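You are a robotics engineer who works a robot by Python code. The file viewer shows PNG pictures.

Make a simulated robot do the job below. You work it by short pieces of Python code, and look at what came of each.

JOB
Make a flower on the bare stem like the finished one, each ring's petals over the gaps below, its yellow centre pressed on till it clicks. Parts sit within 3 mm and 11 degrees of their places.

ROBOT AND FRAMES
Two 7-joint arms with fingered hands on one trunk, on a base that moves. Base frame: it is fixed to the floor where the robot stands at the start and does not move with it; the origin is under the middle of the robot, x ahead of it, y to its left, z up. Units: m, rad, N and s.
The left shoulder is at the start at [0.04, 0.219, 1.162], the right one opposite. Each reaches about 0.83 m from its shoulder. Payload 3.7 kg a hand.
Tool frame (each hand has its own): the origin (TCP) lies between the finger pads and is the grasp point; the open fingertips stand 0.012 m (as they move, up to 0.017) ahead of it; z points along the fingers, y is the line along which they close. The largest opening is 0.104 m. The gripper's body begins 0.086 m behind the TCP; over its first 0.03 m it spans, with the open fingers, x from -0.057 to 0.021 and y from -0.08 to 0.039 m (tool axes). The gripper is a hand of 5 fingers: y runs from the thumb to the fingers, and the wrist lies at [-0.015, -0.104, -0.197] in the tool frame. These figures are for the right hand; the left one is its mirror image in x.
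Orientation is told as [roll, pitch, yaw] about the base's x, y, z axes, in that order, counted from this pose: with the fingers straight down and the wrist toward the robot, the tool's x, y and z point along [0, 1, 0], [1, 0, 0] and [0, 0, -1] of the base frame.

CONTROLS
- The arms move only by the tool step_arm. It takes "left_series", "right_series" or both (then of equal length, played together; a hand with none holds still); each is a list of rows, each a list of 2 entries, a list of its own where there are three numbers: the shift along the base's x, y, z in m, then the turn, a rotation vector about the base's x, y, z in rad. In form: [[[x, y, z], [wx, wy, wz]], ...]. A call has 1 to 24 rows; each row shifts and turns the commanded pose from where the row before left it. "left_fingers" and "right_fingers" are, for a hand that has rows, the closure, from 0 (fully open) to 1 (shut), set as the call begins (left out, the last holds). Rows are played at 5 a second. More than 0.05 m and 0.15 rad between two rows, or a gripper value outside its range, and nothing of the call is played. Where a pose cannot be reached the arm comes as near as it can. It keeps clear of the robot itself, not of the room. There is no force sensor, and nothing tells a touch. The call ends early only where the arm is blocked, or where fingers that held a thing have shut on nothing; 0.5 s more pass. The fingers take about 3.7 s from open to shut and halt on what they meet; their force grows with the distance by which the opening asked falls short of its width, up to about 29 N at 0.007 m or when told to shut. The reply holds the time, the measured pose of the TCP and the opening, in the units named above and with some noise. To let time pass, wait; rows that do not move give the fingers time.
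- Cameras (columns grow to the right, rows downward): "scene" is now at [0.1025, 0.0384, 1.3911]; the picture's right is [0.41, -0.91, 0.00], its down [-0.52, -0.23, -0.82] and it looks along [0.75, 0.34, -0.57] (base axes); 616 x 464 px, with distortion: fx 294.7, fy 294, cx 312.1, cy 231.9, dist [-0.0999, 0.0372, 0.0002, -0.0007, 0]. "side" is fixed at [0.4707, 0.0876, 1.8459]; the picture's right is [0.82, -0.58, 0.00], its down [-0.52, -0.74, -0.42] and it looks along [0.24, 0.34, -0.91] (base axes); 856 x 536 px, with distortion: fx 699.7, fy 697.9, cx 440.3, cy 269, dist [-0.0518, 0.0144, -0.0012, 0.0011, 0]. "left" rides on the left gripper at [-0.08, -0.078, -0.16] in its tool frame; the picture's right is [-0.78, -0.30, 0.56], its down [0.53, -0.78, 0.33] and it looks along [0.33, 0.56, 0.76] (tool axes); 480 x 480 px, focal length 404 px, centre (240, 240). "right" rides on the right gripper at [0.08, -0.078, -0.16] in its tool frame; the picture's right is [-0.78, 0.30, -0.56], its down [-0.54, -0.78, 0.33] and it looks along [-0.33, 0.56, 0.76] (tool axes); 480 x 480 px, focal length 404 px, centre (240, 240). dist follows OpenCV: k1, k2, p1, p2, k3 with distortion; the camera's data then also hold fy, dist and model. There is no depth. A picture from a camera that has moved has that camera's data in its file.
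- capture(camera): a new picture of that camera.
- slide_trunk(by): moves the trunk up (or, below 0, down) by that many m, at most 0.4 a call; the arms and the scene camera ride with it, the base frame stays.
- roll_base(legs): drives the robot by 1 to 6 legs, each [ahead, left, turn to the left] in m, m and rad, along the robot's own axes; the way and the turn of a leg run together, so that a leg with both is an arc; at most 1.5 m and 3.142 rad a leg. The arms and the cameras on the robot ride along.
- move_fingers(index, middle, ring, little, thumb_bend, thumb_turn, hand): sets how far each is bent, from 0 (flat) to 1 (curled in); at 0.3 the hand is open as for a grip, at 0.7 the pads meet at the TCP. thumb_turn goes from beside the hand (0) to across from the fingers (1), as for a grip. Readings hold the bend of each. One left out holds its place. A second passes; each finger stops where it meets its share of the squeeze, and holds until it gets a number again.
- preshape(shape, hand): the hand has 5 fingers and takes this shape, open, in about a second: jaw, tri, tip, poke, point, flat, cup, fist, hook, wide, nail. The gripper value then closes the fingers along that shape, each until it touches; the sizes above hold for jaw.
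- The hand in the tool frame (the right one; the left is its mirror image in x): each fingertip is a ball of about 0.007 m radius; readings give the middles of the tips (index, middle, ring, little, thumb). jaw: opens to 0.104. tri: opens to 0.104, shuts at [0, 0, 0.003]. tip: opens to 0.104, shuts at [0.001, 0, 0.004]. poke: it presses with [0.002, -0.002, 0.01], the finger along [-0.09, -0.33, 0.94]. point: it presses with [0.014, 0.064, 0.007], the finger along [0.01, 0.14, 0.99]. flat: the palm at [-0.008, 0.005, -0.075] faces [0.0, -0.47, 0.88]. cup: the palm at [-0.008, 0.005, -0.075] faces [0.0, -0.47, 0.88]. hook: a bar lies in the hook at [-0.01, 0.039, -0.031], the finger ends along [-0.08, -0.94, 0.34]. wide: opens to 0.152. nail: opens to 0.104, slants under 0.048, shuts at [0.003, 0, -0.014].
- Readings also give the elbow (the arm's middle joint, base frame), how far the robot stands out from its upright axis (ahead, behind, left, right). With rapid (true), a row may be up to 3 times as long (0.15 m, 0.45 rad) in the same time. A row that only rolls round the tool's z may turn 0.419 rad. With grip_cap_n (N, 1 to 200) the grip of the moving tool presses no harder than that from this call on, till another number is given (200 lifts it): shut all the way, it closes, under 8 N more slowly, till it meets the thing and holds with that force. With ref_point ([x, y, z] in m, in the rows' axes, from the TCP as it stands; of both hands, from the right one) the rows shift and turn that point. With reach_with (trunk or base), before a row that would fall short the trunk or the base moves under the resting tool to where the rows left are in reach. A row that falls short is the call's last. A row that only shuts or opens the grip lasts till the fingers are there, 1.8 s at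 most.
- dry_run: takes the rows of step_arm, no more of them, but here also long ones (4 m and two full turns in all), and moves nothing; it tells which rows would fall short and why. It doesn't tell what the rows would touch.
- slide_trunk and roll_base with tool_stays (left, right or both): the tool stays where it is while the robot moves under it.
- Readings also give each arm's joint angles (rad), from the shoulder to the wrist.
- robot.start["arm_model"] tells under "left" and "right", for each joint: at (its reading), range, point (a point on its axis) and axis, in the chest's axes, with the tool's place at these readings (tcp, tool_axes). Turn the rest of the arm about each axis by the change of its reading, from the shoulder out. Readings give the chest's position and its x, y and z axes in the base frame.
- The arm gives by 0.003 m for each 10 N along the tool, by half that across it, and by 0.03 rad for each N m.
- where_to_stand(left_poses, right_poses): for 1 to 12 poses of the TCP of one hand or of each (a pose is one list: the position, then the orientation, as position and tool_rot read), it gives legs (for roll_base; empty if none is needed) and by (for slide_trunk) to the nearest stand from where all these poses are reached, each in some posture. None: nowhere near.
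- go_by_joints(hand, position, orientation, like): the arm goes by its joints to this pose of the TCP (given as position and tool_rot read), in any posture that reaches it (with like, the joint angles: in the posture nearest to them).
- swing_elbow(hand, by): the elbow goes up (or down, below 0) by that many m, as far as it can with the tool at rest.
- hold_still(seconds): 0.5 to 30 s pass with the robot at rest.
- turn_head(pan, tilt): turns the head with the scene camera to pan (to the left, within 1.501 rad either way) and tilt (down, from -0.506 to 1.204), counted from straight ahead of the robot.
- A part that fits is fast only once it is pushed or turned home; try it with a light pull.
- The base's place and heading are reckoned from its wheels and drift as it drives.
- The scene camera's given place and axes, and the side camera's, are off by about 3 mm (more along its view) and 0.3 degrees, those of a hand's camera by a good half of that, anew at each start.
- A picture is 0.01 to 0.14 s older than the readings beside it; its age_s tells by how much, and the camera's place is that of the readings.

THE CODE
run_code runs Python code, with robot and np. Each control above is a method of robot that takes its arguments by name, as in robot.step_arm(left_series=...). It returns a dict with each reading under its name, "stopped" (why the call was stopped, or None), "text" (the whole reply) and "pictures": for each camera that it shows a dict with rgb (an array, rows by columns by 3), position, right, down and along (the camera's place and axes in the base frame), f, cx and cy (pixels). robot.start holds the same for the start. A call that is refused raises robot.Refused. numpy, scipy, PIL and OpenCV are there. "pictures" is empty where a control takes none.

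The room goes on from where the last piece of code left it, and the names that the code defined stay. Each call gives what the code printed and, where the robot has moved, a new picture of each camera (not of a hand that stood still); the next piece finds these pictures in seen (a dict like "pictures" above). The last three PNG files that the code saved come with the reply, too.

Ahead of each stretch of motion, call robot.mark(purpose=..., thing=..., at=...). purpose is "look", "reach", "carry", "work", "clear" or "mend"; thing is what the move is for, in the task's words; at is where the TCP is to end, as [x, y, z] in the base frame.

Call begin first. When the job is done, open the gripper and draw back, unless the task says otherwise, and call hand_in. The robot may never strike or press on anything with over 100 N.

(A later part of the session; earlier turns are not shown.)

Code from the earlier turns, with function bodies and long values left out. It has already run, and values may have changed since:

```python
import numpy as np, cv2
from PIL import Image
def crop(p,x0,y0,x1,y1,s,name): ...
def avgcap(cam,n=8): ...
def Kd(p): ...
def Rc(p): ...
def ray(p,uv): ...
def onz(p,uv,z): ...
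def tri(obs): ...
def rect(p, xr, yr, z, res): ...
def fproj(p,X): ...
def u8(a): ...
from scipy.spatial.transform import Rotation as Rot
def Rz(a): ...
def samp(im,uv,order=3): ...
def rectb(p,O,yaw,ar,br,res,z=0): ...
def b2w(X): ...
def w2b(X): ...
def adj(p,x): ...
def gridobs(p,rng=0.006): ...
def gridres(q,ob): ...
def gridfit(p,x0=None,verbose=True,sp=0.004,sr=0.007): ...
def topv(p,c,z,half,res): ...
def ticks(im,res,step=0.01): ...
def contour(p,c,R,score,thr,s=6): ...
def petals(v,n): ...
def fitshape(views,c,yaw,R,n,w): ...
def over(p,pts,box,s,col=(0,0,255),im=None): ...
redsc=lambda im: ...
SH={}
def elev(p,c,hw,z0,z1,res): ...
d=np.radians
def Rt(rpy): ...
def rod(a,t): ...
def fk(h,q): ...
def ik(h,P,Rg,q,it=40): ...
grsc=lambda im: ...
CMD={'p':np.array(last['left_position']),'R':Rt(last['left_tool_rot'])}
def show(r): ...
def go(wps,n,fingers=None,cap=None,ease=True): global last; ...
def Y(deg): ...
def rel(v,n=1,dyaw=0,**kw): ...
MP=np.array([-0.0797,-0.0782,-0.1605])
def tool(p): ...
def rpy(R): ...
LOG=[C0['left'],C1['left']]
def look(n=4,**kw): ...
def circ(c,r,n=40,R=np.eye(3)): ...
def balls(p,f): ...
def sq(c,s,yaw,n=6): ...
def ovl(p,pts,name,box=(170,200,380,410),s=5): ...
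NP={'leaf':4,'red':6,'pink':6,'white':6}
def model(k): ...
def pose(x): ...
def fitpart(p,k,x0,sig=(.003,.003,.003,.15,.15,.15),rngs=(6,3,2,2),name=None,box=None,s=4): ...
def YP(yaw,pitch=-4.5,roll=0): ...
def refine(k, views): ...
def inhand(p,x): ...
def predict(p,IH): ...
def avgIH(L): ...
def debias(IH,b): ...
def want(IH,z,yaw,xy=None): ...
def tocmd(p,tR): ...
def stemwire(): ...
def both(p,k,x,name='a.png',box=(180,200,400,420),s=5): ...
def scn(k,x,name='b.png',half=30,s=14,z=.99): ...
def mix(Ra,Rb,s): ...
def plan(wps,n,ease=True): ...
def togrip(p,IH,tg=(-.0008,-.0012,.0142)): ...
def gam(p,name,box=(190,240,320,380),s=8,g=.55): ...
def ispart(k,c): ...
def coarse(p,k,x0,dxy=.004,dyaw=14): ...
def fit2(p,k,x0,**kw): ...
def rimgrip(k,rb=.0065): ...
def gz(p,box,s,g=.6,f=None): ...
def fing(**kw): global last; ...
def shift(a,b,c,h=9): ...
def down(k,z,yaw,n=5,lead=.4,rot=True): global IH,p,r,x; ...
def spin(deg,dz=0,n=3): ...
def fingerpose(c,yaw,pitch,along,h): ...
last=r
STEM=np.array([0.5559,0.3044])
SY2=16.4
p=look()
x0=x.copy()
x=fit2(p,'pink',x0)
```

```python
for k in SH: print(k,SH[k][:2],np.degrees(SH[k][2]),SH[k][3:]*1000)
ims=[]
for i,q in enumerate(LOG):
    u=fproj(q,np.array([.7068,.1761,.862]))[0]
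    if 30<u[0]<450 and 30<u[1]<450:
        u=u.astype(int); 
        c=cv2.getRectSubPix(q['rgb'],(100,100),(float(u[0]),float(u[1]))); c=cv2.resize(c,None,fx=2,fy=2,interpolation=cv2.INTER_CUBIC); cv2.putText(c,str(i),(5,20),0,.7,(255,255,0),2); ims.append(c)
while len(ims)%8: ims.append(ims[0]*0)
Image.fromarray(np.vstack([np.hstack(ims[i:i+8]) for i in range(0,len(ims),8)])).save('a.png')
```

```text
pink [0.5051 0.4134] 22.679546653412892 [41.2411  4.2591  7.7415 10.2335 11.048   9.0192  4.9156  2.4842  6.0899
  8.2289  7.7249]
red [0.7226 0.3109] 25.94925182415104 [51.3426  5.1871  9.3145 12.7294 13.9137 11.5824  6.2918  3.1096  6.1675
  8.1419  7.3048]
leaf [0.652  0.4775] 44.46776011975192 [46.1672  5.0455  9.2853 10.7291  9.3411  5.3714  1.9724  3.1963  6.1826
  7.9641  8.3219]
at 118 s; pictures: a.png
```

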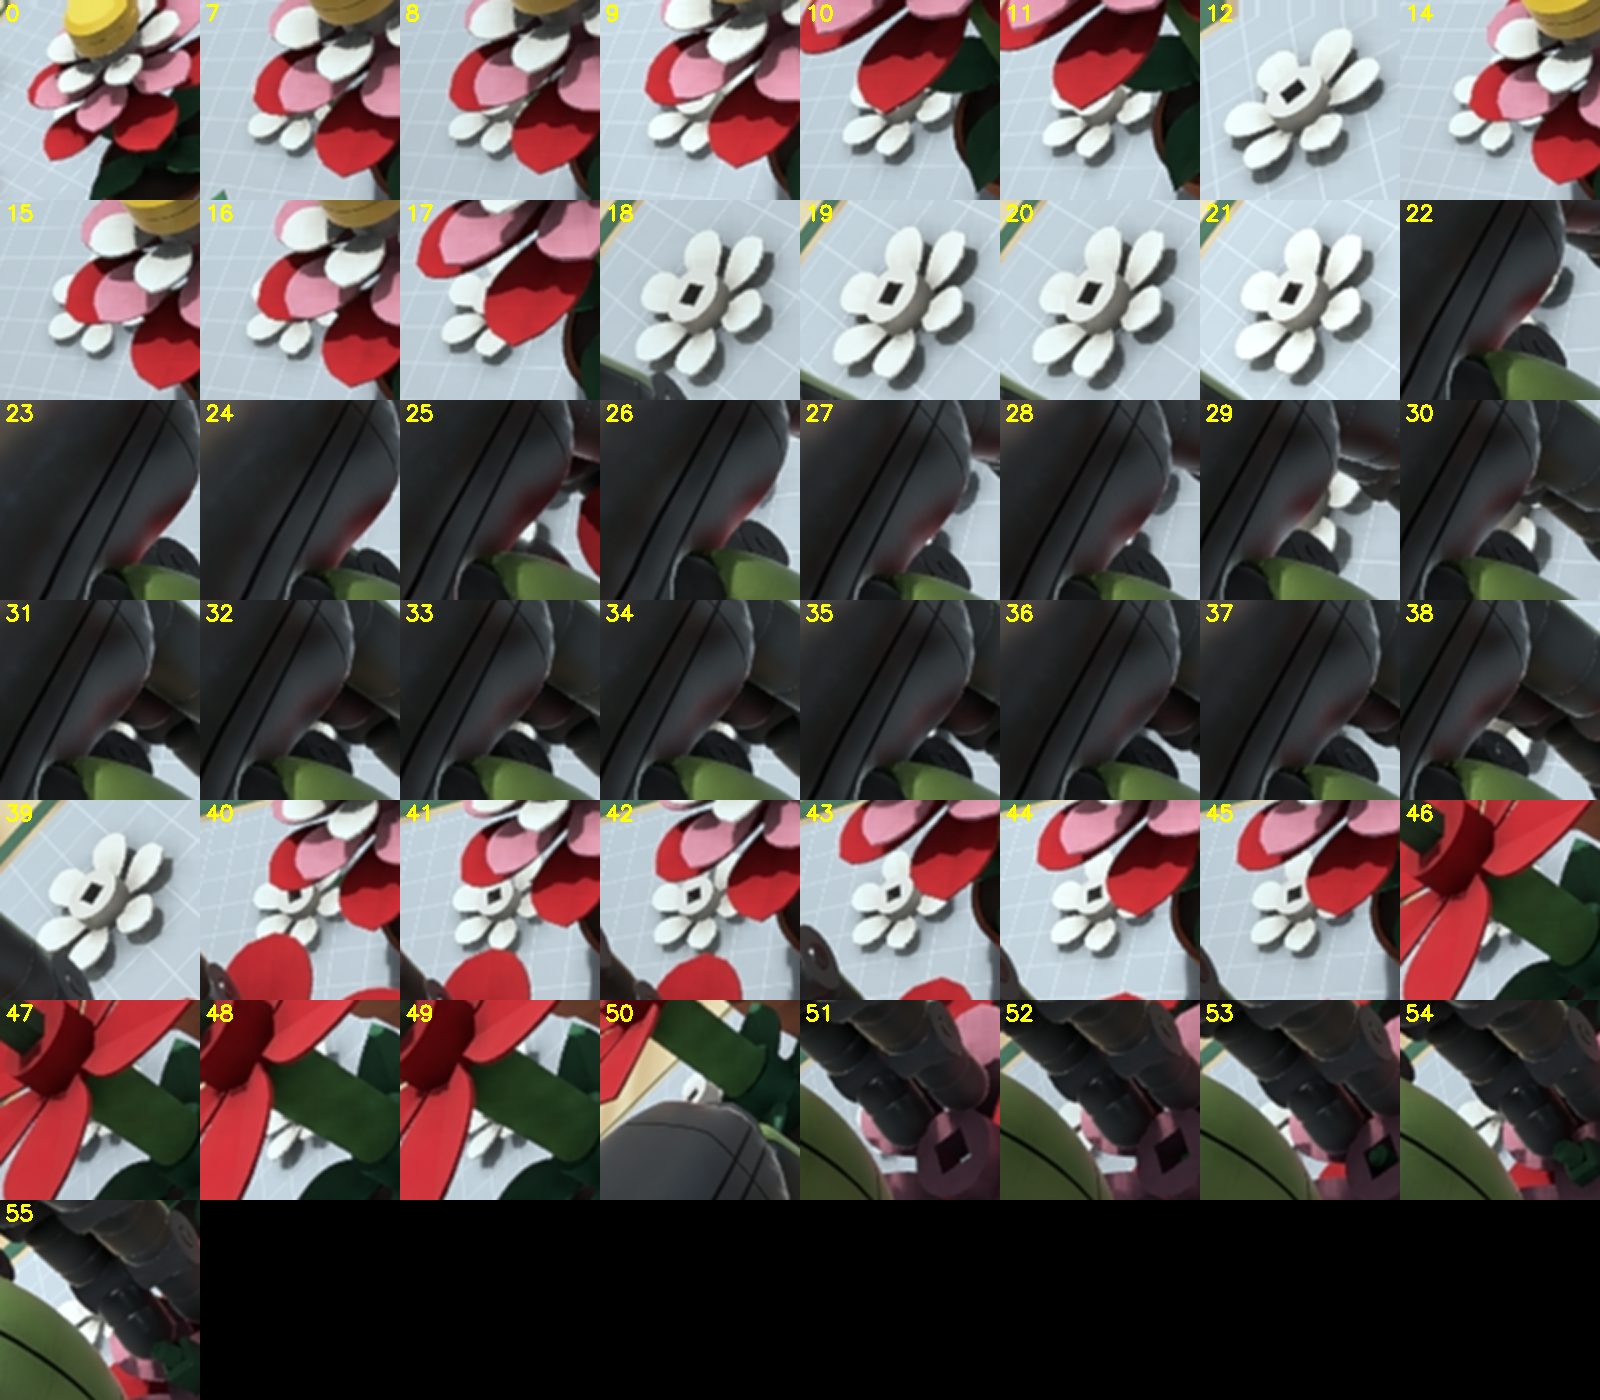

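```python
SH['white']=np.r_[.7068,.1761,d(122),.031,np.array([3.3,6.1,7.8,8.3,6.7,3.6])/1000,np.array([2.5,6,8.2,7.7])/1000]
print(NP)
V=[LOG[i] for i in (12,18,19,21,39)]
refine('white',V); refine('white',V)
xw=np.r_[SH['white'][:2],.856,0,0,SH['white'][2]]
ims=[]
for q in [V[0],V[2],V[4]]:
    u=fproj(q,np.array([.7068,.1761,.862]))[0].astype(int); box=(u[0]-50,u[1]-50,u[0]+50,u[1]+50)
    R,t=pose(xw); ims.append(over(q,model('white')[0]@R.T+t,box,6,(255,0,0)))
Image.fromarray(np.hstack(ims)).save('a.png')
rimgrip('white',.0078); rimgrip('pink',.0078)
```

```text
{'leaf': 4, 'red': 6, 'pink': 6, 'white': 6}
white [0.7067 0.1773] 123.01779066938322 [30.8958  3.7093  6.3445  7.9258  8.2531  6.6646  3.623   3.8522  6.3209
  8.0708  8.468 ] 0.1683049023847508
white [0.7067 0.1773] 123.0150880261955 [30.8951  3.7145  6.3461  7.9273  8.2559  6.6769  3.6436  3.8533  6.3238
  8.0674  8.4561] 0.1689154118077615
Traceback (most recent call last):
  File "code76", line 9, in <module>
    R,t=pose(xw); ims.append(over(q,model('white')[0]@R.T+t,box,6,(255,0,0)))
                             ~~~~^^^^^^^^^^^^^^^^^^^^^^^^^^^^^^^^^^^^^^^^^^^
  File "code8", line 24, in over
    if im is None: im=cv2.resize(p['rgb'][y0:y1,x0:x1],None,fx=s,fy=s,interpolation=cv2.INTER_CUBIC)
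                      ~~~~~~~~~~^^^^^^^^^^^^^^^^^^^^^^^^^^^^^^^^^^^^^^^^^^^^^^^^^^^^^^^^^^^^^^^^^^^^
cv2.error: OpenCV(4.12.0) /io/opencv/modules/imgproc/src/resize.cpp:4208: error: (-215:Assertion failed) !ssize.empty() in function 'resize'
at 118 s; pictures: none, as the robot has not moved
```

```python
ims=[]
for q in [V[0],V[2],V[4]]:
    u=np.clip(fproj(q,np.array([.7068,.1761,.862]))[0].astype(int),50,430); box=(u[0]-50,u[1]-50,u[0]+50,u[1]+50)
    R,t=pose(xw); ims.append(over(q,model('white')[0]@R.T+t,box,6,(255,0,0)))
Image.fromarray(np.hstack(ims)).save('a.png')
rimgrip('white',.0078); rimgrip('pink',.0078)
SAMP=np.array([.594,.182])
for yaw in (-60,-75,-90,-105):
  for pit in (0,8,15):
    R=YP(yaw,pit); t=np.array([.7067,.168,.872])
    cam=t+R@MP; wr=t+R@np.array([.015,-.104,-.197])
    print(yaw,pit,'cam',cam,np.linalg.norm(cam[:2]-SAMP).round(3),'wrist',wr)
```

```text
white lat 0 ball r 0.0307 contact [0.025  0.0052] z 0.008090885093870012
white lat 0.0087 ball r 0.035 contact [0.0273 0.0097] z 0.00852356567559243
pink lat 0 ball r 0.037 contact [ 0.0319 -0.0059] z 0.008188917409589462
pink lat 0.0087 ball r 0.043 contact [0.0357 0.0114] z 0.008364208960841061
-60 0 cam [0.5986 0.1959 1.0325] 0.015 wrist [0.6677 0.2656 1.069 ]
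-60 8 cam [0.6101 0.1759 1.0418] 0.017 wrist [0.6819 0.2409 1.0816]
-60 15 cam [0.6207 0.1576 1.0473] 0.036 wrist [0.695  0.2183 1.0892]
-75 0 cam [0.6095 0.2229 1.0325] 0.044 wrist [0.6943 0.2723 1.069 ]
-75 8 cam [0.6155 0.2006 1.0418] 0.028 wrist [0.7016 0.2449 1.0816]
-75 15 cam [0.6209 0.1802 1.0473] 0.027 wrist [0.7084 0.2197 1.0892]
-90 0 cam [0.627  0.2462 1.0325] 0.072 wrist [0.7217 0.272  1.069 ]
-90 8 cam [0.627  0.2231 1.0418] 0.053 wrist [0.7217 0.2436 1.0816]
-90 15 cam [0.627  0.202  1.0473] 0.039 wrist [0.7217 0.2175 1.0892]
-105 0 cam [0.65   0.2642 1.0325] 0.099 wrist [0.7481 0.2646 1.069 ]
-105 8 cam [0.644  0.2419 1.0418] 0.078 wrist [0.7407 0.2371 1.0816]
-105 15 cam [0.6385 0.2215 1.0473] 0.059 wrist [0.734  0.2119 1.0892]
at 118 s; pictures: a.png
```

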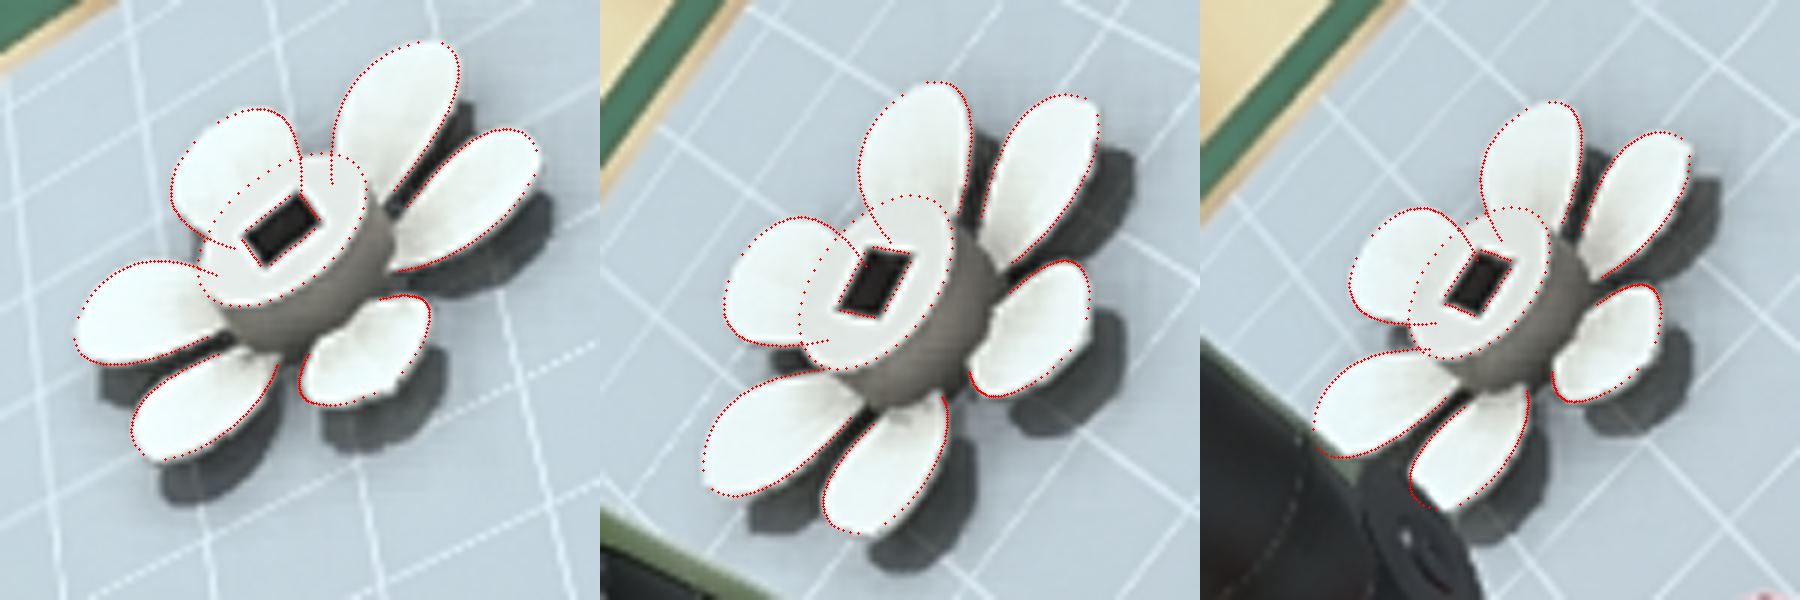

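```python
OFF=np.array([.0024,-.0012,0])
tW,RW=fingerpose(xw,-90,5,.0205,.030)
tW=tW-OFF
R0=CMD['R']; P0=CMD['p']
w1=[(P0+[0,0,.02],R0),(P0+[.004,0,.045],R0)]
wps=w1+[(np.array([.63,.285,1.05]),mix(R0,RW,.4)),(np.array([.70,.21,.99]),mix(R0,RW,.85)),(tW+[0,0.002,.04],RW),(tW,RW)]
print(robot.dry_run(left_series=plan(wps,18)[0])['text'])
print(tW)
```

```text
every row is in reach
left fingertips at the last pose, as now bent (base frame): [[0.697, 0.156, 0.888], [0.714, 0.157, 0.888], [0.728, 0.169, 0.948], [0.739, 0.169, 0.955], [0.7, 0.219, 0.895]]
[0.7037 0.167  0.8912]
at 118 s; pictures: scene, side
```

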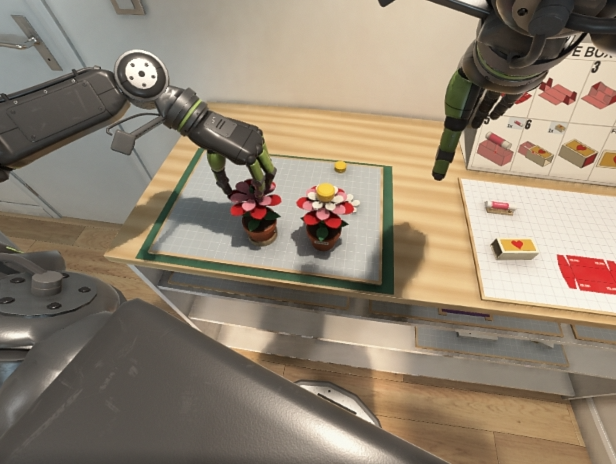

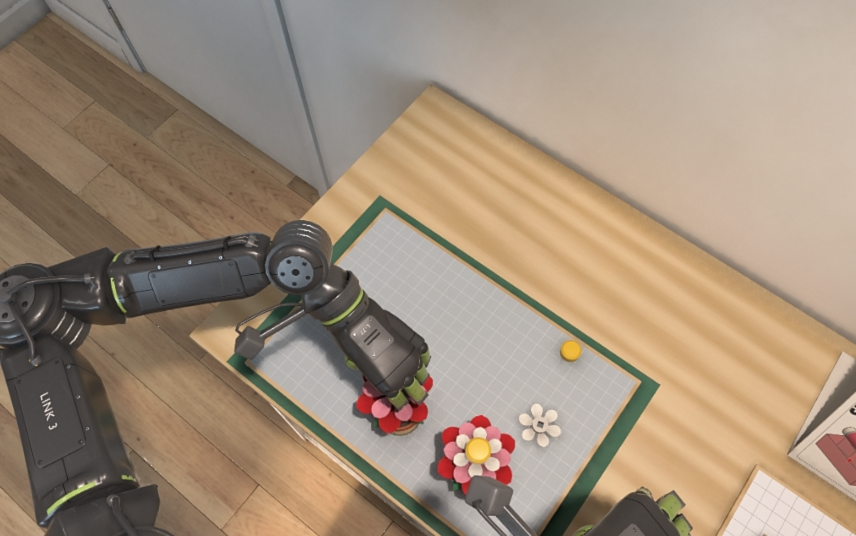

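```python
robot.mark(purpose="reach",thing="white petal ring",at=[.7037,.167,.872])
r=go(wps,18)
p=look(); x=fit2(p,'white',xw,name='a.png',sig=(.003,.003,.0005,.01,.01,.15)); IH=inhand(p,x)
```

```text
t 122.5 stop None pos [0.705, 0.166, 0.8936] err mm [ 1.3 -1.   2.4] rot [  0.06   4.58 -89.84] open 0.0434
   tips [[-5.6, 7.8, 4.0], [10.5, 9.0, 4.2], [-1.4, -49.4, 3.4]] bend [0.7, 0.69, 0.95, 0.96, 0.39, 0.98] q [1.11, 0.64, -1.02, 1.44, 1.61, -1.4, -0.91] chest [0.1956, 0.0223, 1.1596]
n 32 mad mm 0.005 dx mm [ 3.282  -0.8283 -1.6446] deg [ 0.1421 -0.0797  0.1442] sd [0.27 0.73 0.41]
read tcp [0.703  0.1654 0.8918] [14.4   4.65 -9.83] seen tcp [0.7066 0.1652 0.8901] [14.56  4.6  -9.68] diff [ 3.7 -0.2 -1.7] cmd [0.7037 0.167  0.8912]
white pos [0.7067 0.1765 0.8558] tilt [-0.1  0.3] yaw 123.0 n 404 med px 0.21
part in tool mm [-0.1 -8.5 35.1] axis [ 0.009 -0.082 -0.997] tips in part [[-12.7, 15.1, 29.6], [-22.4, 2.2, 29.4], [33.0, -19.3, 34.9]]
at 122 s; pictures: scene, left, side, a.png
```

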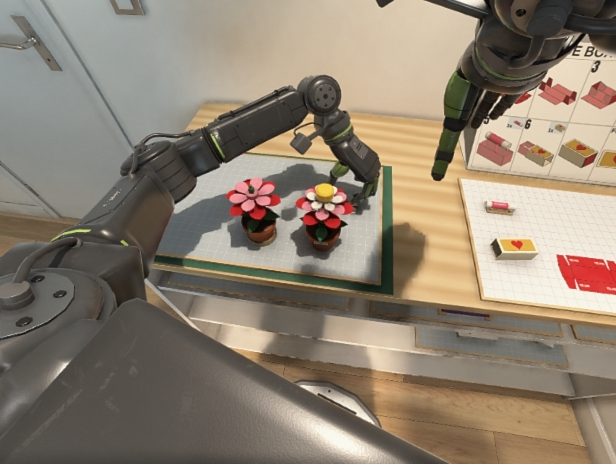

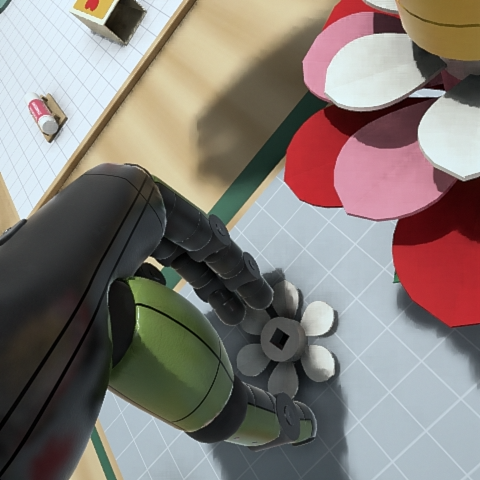

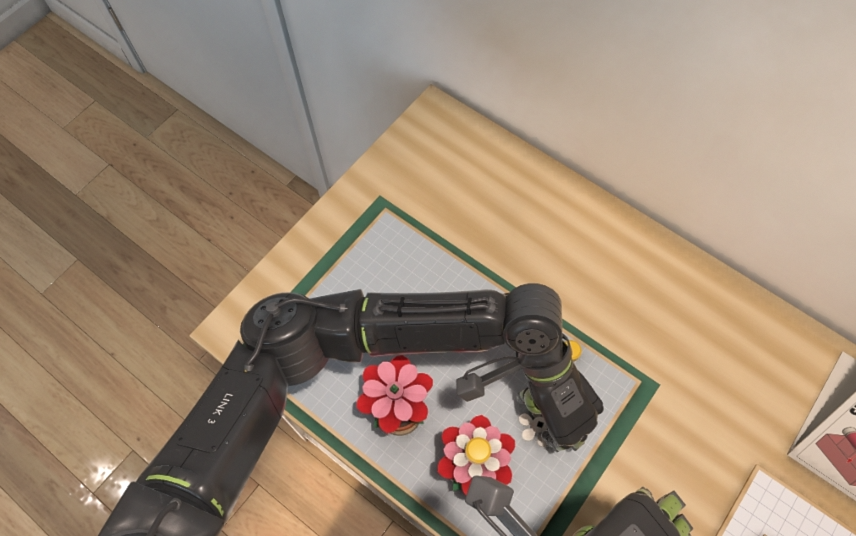

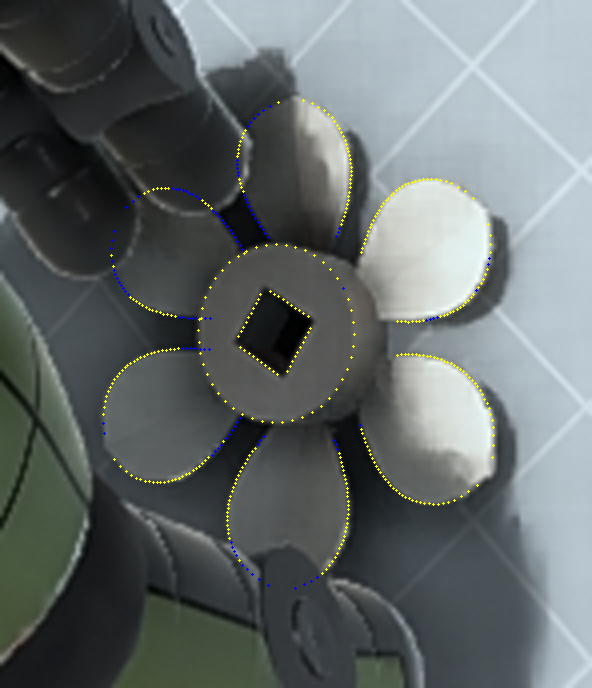

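```python
xW0=x.copy()
g=tocmd(p,fingerpose(x,-90,4,.0205,.0110))
r=go([(g[0]+[0,0,.007],g[1]),g],6,cap=8)
p=look()
def tipped(x0,yaw,th):
    e=np.array([np.cos(d(yaw)),np.sin(d(yaw)),0]); ax=np.cross([0,0,1],e)*d(th); piv=np.r_[x0[:2],.856]+e*.011
    return np.r_[piv+Rot.from_rotvec(ax).apply(-e*.011),ax[:2],x0[5]]
for th in (0,10,20):
    x=fit2(p,'white',tipped(xW0,-90,th),name='a.png')
IH=inhand(p,x); gam(p,'b.png',box=(200,260,360,450),s=6)
```

```text
t 127.6 stop None pos [0.7081, 0.1597, 0.8839] err mm [-4.2 -0.9 13.2] rot [  -2.18   -7.62 -161.63] open 0.0434
   tips [[-5.6, 7.8, 4.0], [10.5, 9.0, 4.2], [-1.4, -49.4, 3.4]] bend [0.7, 0.69, 0.95, 0.96, 0.39, 0.98] q [1.5, -0.03, -2.45, 0.23, 2.78, -2.02, -2.59] chest [0.1958, 0.0209, 1.1609]
n 79 mad mm 0.01 dx mm [ 2.5107 -1.0919 -1.2192] deg [-0.1065 -0.0873  0.1145] sd [0.13 0.17 0.25]
read tcp [0.7054 0.1606 0.8834] [  2.04   4.76 -82.59] seen tcp [0.7083 0.1591 0.8823] [  2.11   4.64 -82.47] diff [ 2.9 -1.5 -1.1] cmd [0.7123 0.1606 0.8707]
white pos [0.7081 0.1774 0.8571] tilt [0.4 0. ] yaw 123.2 n 347 med px 0.19
white pos [0.7081 0.1775 0.8573] tilt [0.4 0. ] yaw 123.2 n 352 med px 0.2
white pos [0.7095 0.1803 0.8607] tilt [19.   2.7] yaw 114.1 n 219 med px 0.75
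part in tool mm [-19.  -10.6  21.1] axis [ 0.289  0.183 -0.94 ] tips in part [[-5.6, 15.4, 23.3], [-20.8, 18.0, 28.0], [-17.8, -40.0, 14.6]]
at 128 s; pictures: scene, left, side, a.png, b.png
```

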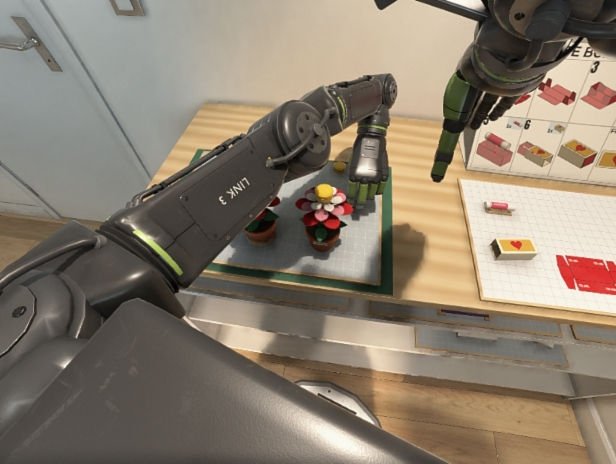

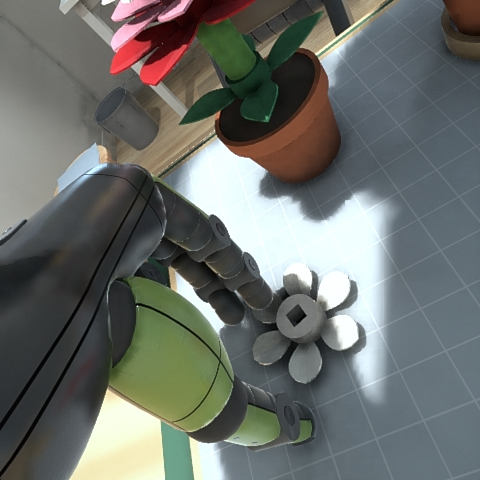

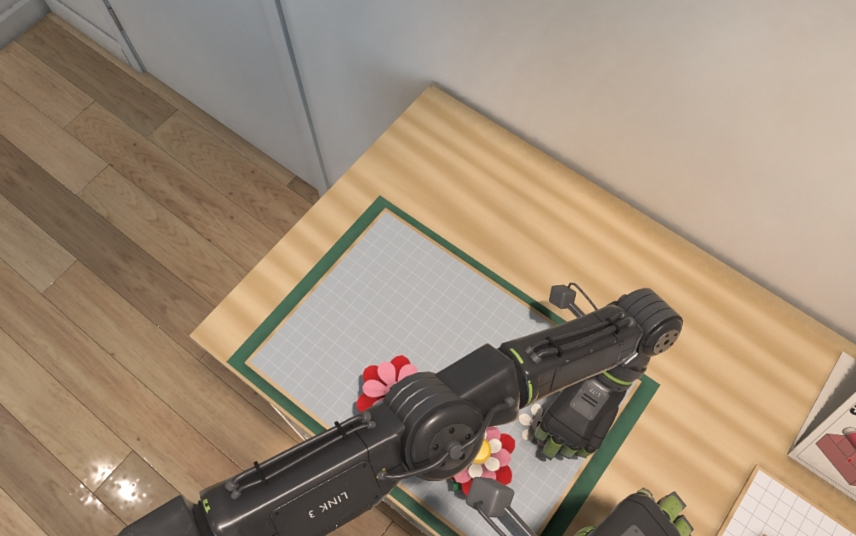

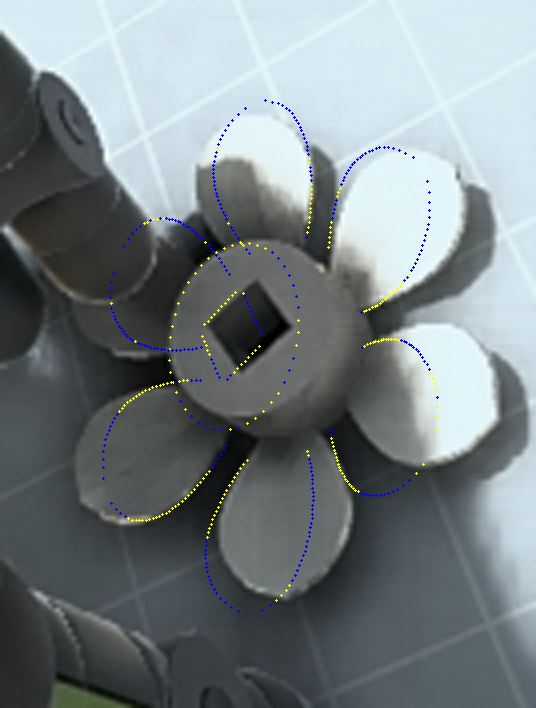

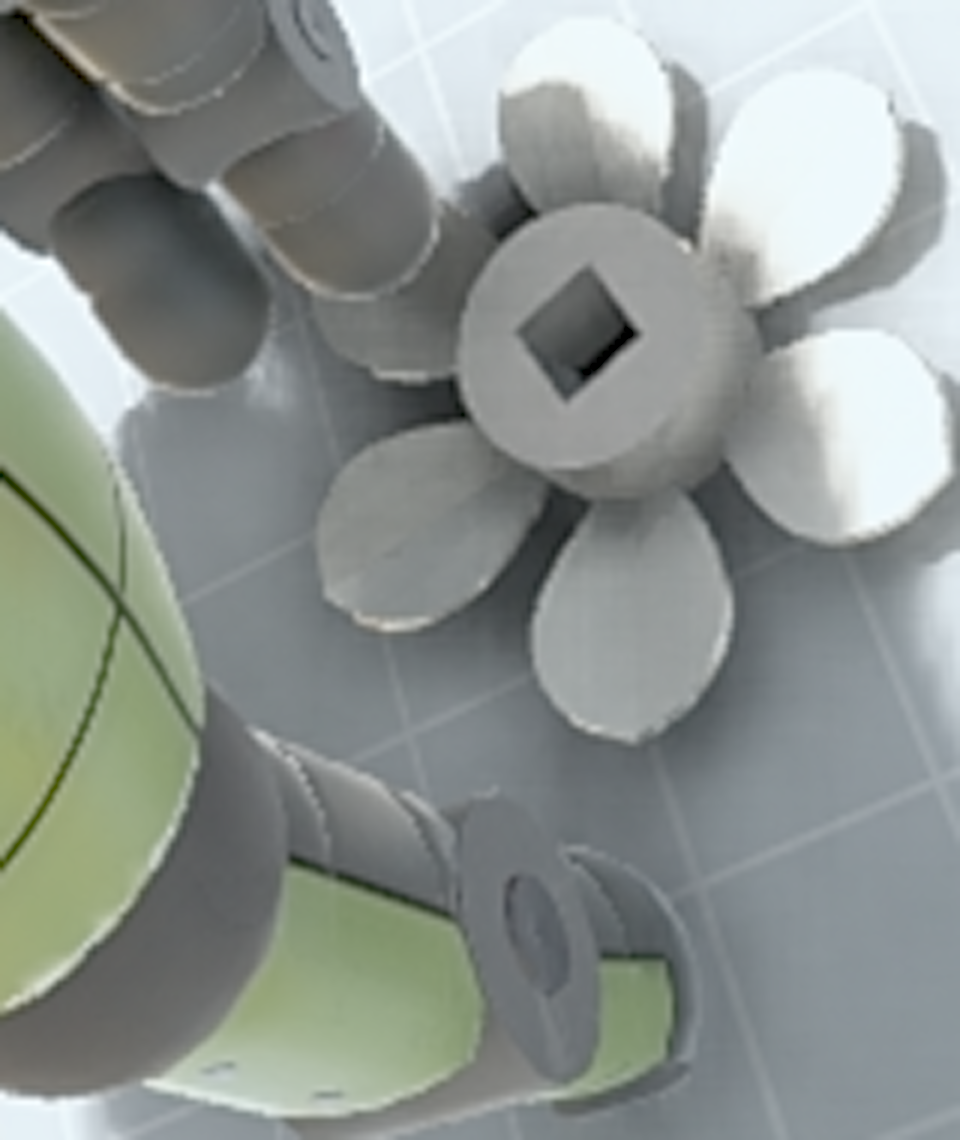

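```python
print(last['text'])
R0=np.array([[0,1,0],[1,0,0],[0,0,-1.]])
import types,builtins
used={}
def names(co):
    s=set(co.co_names)
    for c in co.co_consts:
        if isinstance(c,types.CodeType): s|=names(c)
    return s
G_=dict(globals())
for n_,f_ in G_.items():
    if isinstance(f_,types.FunctionType) and f_.__code__.co_filename.startswith('code'):
        for m_ in names(f_.__code__):
            if m_ in G_ and not isinstance(G_[m_],(types.FunctionType,types.ModuleType,type)): used.setdefault(m_,[]).append(n_)
for k_,v_ in used.items(): print(k_,v_)
print(rpy(CMD['R']), rpy(tool(p)[1]))
qs=avgcap('side',4); qc=avgcap('scene',4)
Image.fromarray(np.hstack([cv2.resize(qs['rgb'][286:536,340:660],None,fx=3,fy=3,interpolation=cv2.INTER_CUBIC),cv2.resize(qc['rgb'][40:290,170:420],None,fx=3,fy=3,interpolation=cv2.INTER_CUBIC)])).save('a.png')
```

```text
time_s: 127.6
left_position: [0.7081, 0.1597, 0.8839]
left_tool_rot: [-0.038, -0.133, -2.821]
left_opening: 0.0434
left_shape: fingers
left_bend: [0.7, 0.69, 0.95, 0.96, 0.39, 0.98]
left_fingertips: [[-0.0056, 0.0078, 0.004], [0.0105, 0.009, 0.0042], [0.0257, -0.0066, -0.0555], [0.0363, -0.0082, -0.0623], [-0.0014, -0.0494, 0.0034]]
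left_joint angles: [1.501, -0.028, -2.452, 0.23, 2.777, -2.021, -2.592]
left_elbow: [0.5477, 0.2182, 1.1231]
left hand out of reach, approached as far as the arm can: row 21 (row 21: joint 3, 5, 6 at its end (1 is at the shoulder); short by 0.007 m and 0.0 rad)
right_position: [0.6205, 0.0296, 1.1422]
right_tool_rot: [-0.001, 0.001, -0.001]
right_opening: 0.104
right_shape: jaw
right_bend: [0.3, 0.3, 0.3, 0.3, 0.3, 0.97]
right_fingertips: [[0.0057, 0.058, 0.0027], [-0.0113, 0.0588, 0.0038], [-0.0286, 0.0585, -0.0002], [-0.0428, 0.0572, -0.0189], [-0.0003, -0.0585, 0.0019]]
right_joint angles: [1.929, 0.288, -1.34, 1.873, -1.798, 1.789, -1.613]
right_elbow: [0.5226, -0.2713, 1.2734]
left joints allow a turn about the tool's z of: [0.0, -1.92]
trunk travel left (down, up): [-0.398, 0.074]
robot x, y, heading: [0.1935, 0.019, -0.002]
stands out: [0.698, 0.344, 0.282, 0.351]
chest position: [0.1958, 0.0209, 1.1609]
chest axes: [[1.0, -0.0011, -0.003], [0.0011, 1.0, -0.0002], [0.003, 0.0002, 1.0]]
head pan, tilt: [0.45, 0.949]
robot ['avgcap', 'go', 'fing']
T ['proj', 'fproj', 'rectb', 'b2w', 'adj', 'gridfit', 'petals', 'fitshape', 'fk', 'ik', 'plan', 'tool', 'rpy', 'f', 'circ', 'sq', 'ovl', 'model', 'fitpart', 'refine', 'inhand', 'predict', 'want', 'tocmd', 'both', 'scn', 'coarse', 'rimgrip', 'gz']
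B ['b2w', 'w2b', 'gridres', 'fitshape']
SEG ['gridobs', 'gridres']
x ['gridfit', 'fitshape', 'fitpart', 'refine', 'down']
TK ['petals']
tt ['petals']
R0 ['Rt', 'rpy']
AM ['fk', 'ik']
CMD ['plan', 'show', 'go', 'rel', 'look', 'tocmd', 'down', 'spin']
last ['go', 'ovl', 'inhand', 'fing', 'fingerpose']
d ['Y', 'rel', 'f', 'YP', 'want', 'stemwire', 'coarse', 'rimgrip', 'spin', 'fingerpose', 'tipped']
MP ['tool', 'debias']
MR ['tool']
LOG ['look']
SH ['model', 'refine', 'rimgrip']
NP ['model']
STEM ['want', 'stemwire', 'scn', 'down', 'spin']
SY ['stemwire']
C1 ['scn']
IH ['down']
p ['down', 'spin']
r ['down']
[  -2.     -9.39 -169.15] [  -2.08   -7.54 -161.48]
at 128 s; pictures: a.png
```

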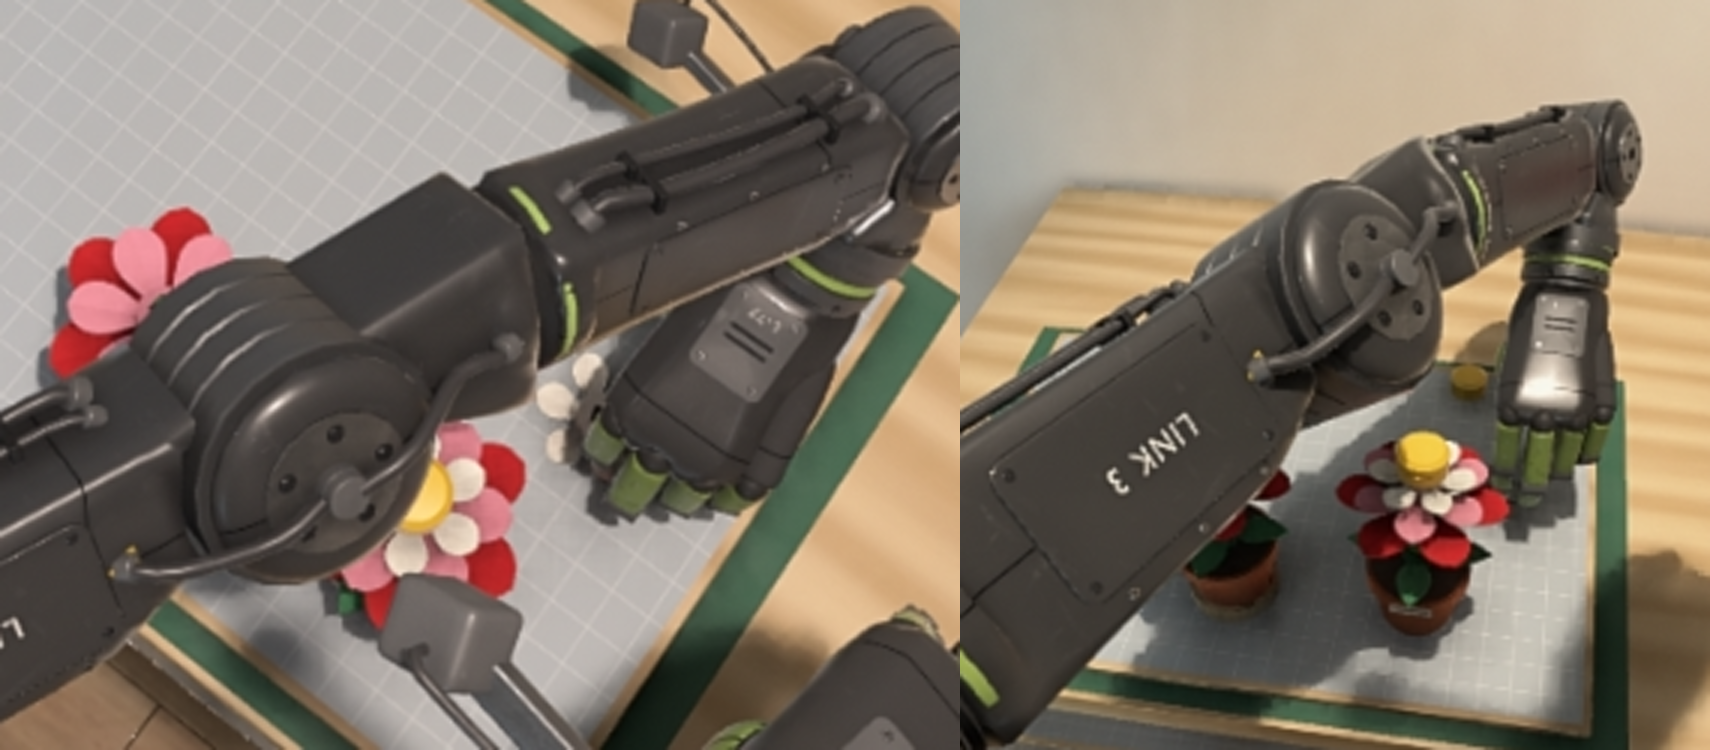

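```python
dr=robot.dry_run(left_series=[[[0,0,0],[0,0,0]]]); print(dr['text']); print({k:v for k,v in dr.items() if k not in('pictures','text')})
rs=[robot.capture(camera='left') for _ in range(8)]
print(rs[0].keys())
Pm=np.mean([z['left_position'] for z in rs],0) if 'left_position' in rs[0] else np.array(last['left_position'])
print(Pm)
Rm=Rt(last['left_tool_rot']); print(np.array(last['left_fingertips'])@Rm.T+np.array(last['left_position']))
```

```text
every row is in reach
left fingertips at the last pose, as now bent (base frame): [[0.695, 0.164, 0.881], [0.7, 0.148, 0.881], [0.727, 0.14, 0.937], [0.732, 0.13, 0.943], [0.752, 0.178, 0.875]]
{'stopped': None, 'every row is in reach': '', 'left fingertips at the last pose, as now bent (base frame)': [[0.695, 0.164, 0.881], [0.7, 0.148, 0.881], [0.727, 0.14, 0.937], [0.732, 0.13, 0.943], [0.752, 0.178, 0.875]]}
dict_keys(['stopped', 'text', 'taken', 'pictures'])
[0.7081 0.1597 0.8839]
[[0.6985 0.1626 0.8812]
 [0.7023 0.1469 0.8805]
 [0.7299 0.1377 0.937 ]
 [0.7357 0.1281 0.9432]
 [0.7537 0.1764 0.874 ]]
at 128 s; pictures: scene, side
```

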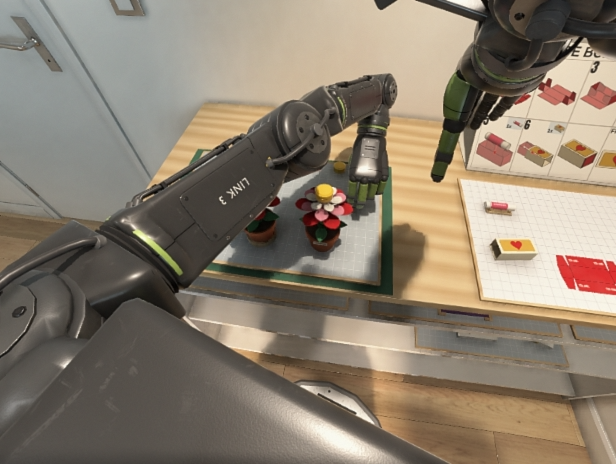

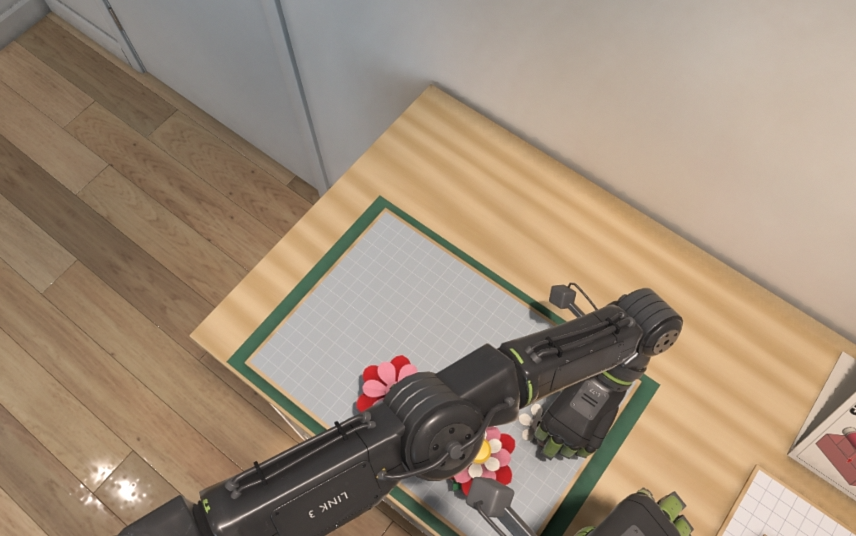

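```python
F=np.array(dr['left fingertips at the last pose, as now bent (base frame)'])
CMD['R']=Rm; CMD['p']=(F-np.array(last['left_fingertips'])@Rm.T).mean(0); print(CMD['p'])
RW=YP(-90,4); print(rpy(RW))
wps=[(np.array([.703,.163,.897]),mix(Rm,RW,.2)),(np.array([.7037,.167,.893]),RW)]
t_=robot.dry_run(left_series=plan(wps,12)[0])['text']; print(t_)
if t_.startswith('every row'):
    robot.mark(purpose="mend",thing="white petal ring",at=[.7037,.167,.893])
    r=go(wps,12); print(last['left_elbow'])
    p=look(); x=fit2(p,'white',xw,name='a.png',sig=(.003,.003,.0005,.01,.01,.15)); IH=inhand(p,x)
```

```text
[0.7053 0.1614 0.8841]
[  0.   4. -90.]
every row is in reach
left fingertips at the last pose, as now bent (base frame): [[0.698, 0.159, 0.888], [0.715, 0.158, 0.888], [0.729, 0.17, 0.948], [0.74, 0.17, 0.955], [0.703, 0.217, 0.894]]
t 130.8 stop None pos [0.7043, 0.1661, 0.8928] err mm [ 0.6 -0.9 -0.2] rot [ -0.23   4.18 -90.18] open 0.0434
   tips [[-5.6, 7.8, 4.0], [10.5, 9.0, 4.2], [-1.4, -49.4, 3.4]] bend [0.7, 0.69, 0.95, 0.96, 0.39, 0.98] q [1.74, 0.66, -2.05, 1.43, 2.31, -0.91, -1.14] chest [0.1964, 0.0214, 1.1618]
[0.4953, 0.4186, 1.1972]
n 33 mad mm 0.008 dx mm [ 3.2519 -1.1341 -0.7392] deg [ 0.0267 -0.1605  0.1042] sd [0.31 0.69 0.44]
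read tcp [0.7028 0.1669 0.892 ] [ -0.18   4.16 -90.17] seen tcp [0.7066 0.166  0.8914] [ -0.02   4.19 -90.06] diff [ 3.8 -0.9 -0.5] cmd [0.7037 0.167  0.893 ]
white pos [0.7067 0.1765 0.8558] tilt [0.  0.1] yaw 123.1 n 382 med px 0.22
part in tool mm [ 0.1 -7.9 36.3] axis [ 0.001 -0.072 -0.997] tips in part [[-11.9, 14.6, 31.1], [-21.7, 1.8, 30.8], [33.5, -20.1, 35.8]]
at 131 s; pictures: scene, left, side, a.png
```

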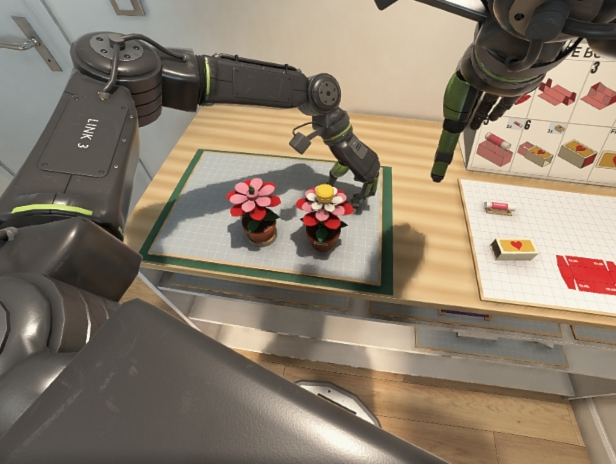

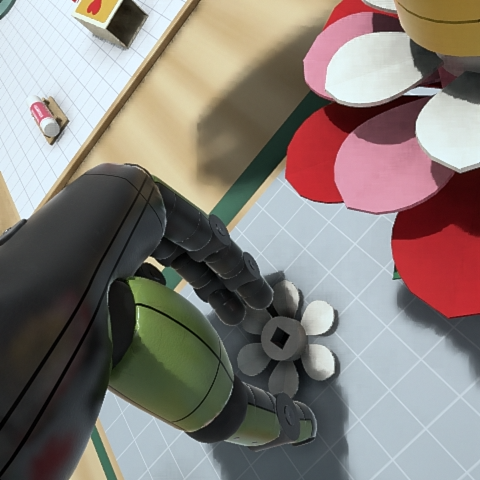

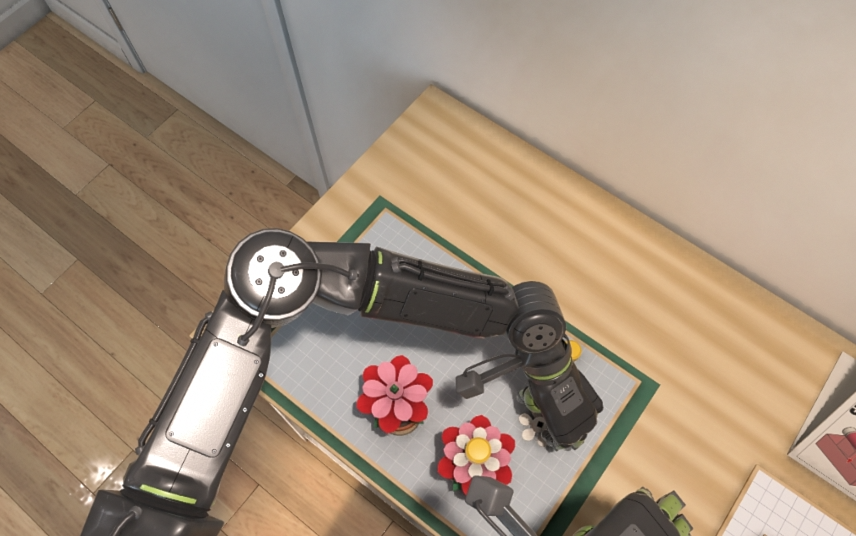

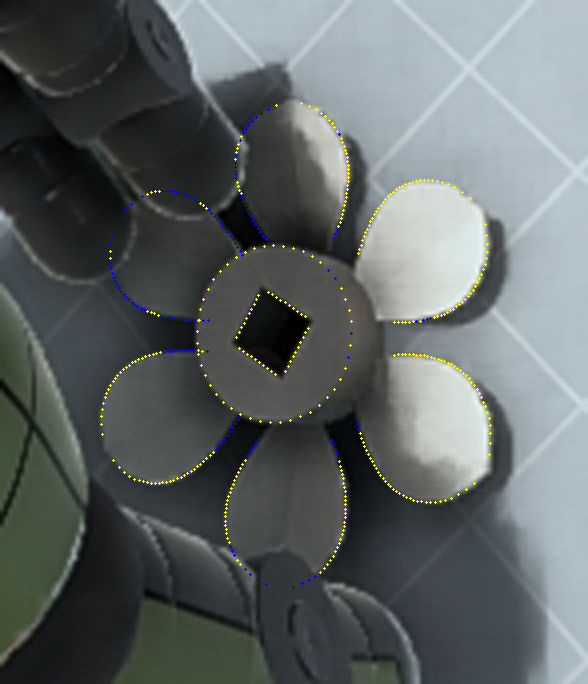

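```python
def small(g,mm=40,deg=20):
    a=np.degrees(Rot.from_matrix(g[1]@CMD['R'].T).magnitude()); v=(g[0]-CMD['p'])*1000; print('move mm',v.round(1),'deg',round(a,1)); assert a<deg and np.linalg.norm(v)<mm; return g
xW0=x.copy()
g=small(tocmd(p,fingerpose(x,-90,4,.0205,.0110)),30,3)
robot.mark(purpose="reach",thing="white petal ring",at=g[0].tolist())
r=go([(g[0]+[0,0,.007],g[1]),g],6,cap=8)
p=look(); X=[]
for th in (0,10,20):
    X.append(fit2(p,'white',tipped(xW0,-90,th),name='a%d.png'%th))
gam(p,'b.png',box=(200,260,360,450),s=6)
```

```text
move mm [ -1.   -1.9 -19.8] deg 0.2
t 132.3 stop None pos [0.7026, 0.1643, 0.874] err mm [-0.1 -0.8  0.8] rot [ -0.23   4.13 -89.61] open 0.0434
   tips [[-5.6, 7.8, 4.0], [10.5, 9.0, 4.2], [-1.4, -49.4, 3.4]] bend [0.7, 0.69, 0.95, 0.96, 0.39, 0.98] q [1.69, 0.65, -2.05, 1.42, 2.3, -0.87, -1.14] chest [0.1964, 0.0214, 1.1618]
n 25 mad mm 0.007 dx mm [ 2.4118 -1.5129 -0.6691] deg [ 0.0577 -0.0593  0.1475] sd [0.35 0.68 0.48]
read tcp [0.7024 0.1647 0.8723] [ -0.1    4.16 -89.68] seen tcp [0.7051 0.1636 0.8717] [ -0.04   4.22 -89.52] diff [ 2.8 -1.1 -0.7] cmd [0.7027 0.1651 0.8732]
white pos [0.7072 0.1756 0.8579] tilt [12.2 -1.7] yaw 120.8 n 233 med px 0.31
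white pos [0.7071 0.1759 0.8584] tilt [12.7 -1.7] yaw 121.1 n 232 med px 0.3
white pos [0.7069 0.1761 0.8586] tilt [13.1 -1.6] yaw 121.2 n 238 med px 0.31
at 132 s; pictures: scene, left, side, a10.png, a20.png, b.png
```

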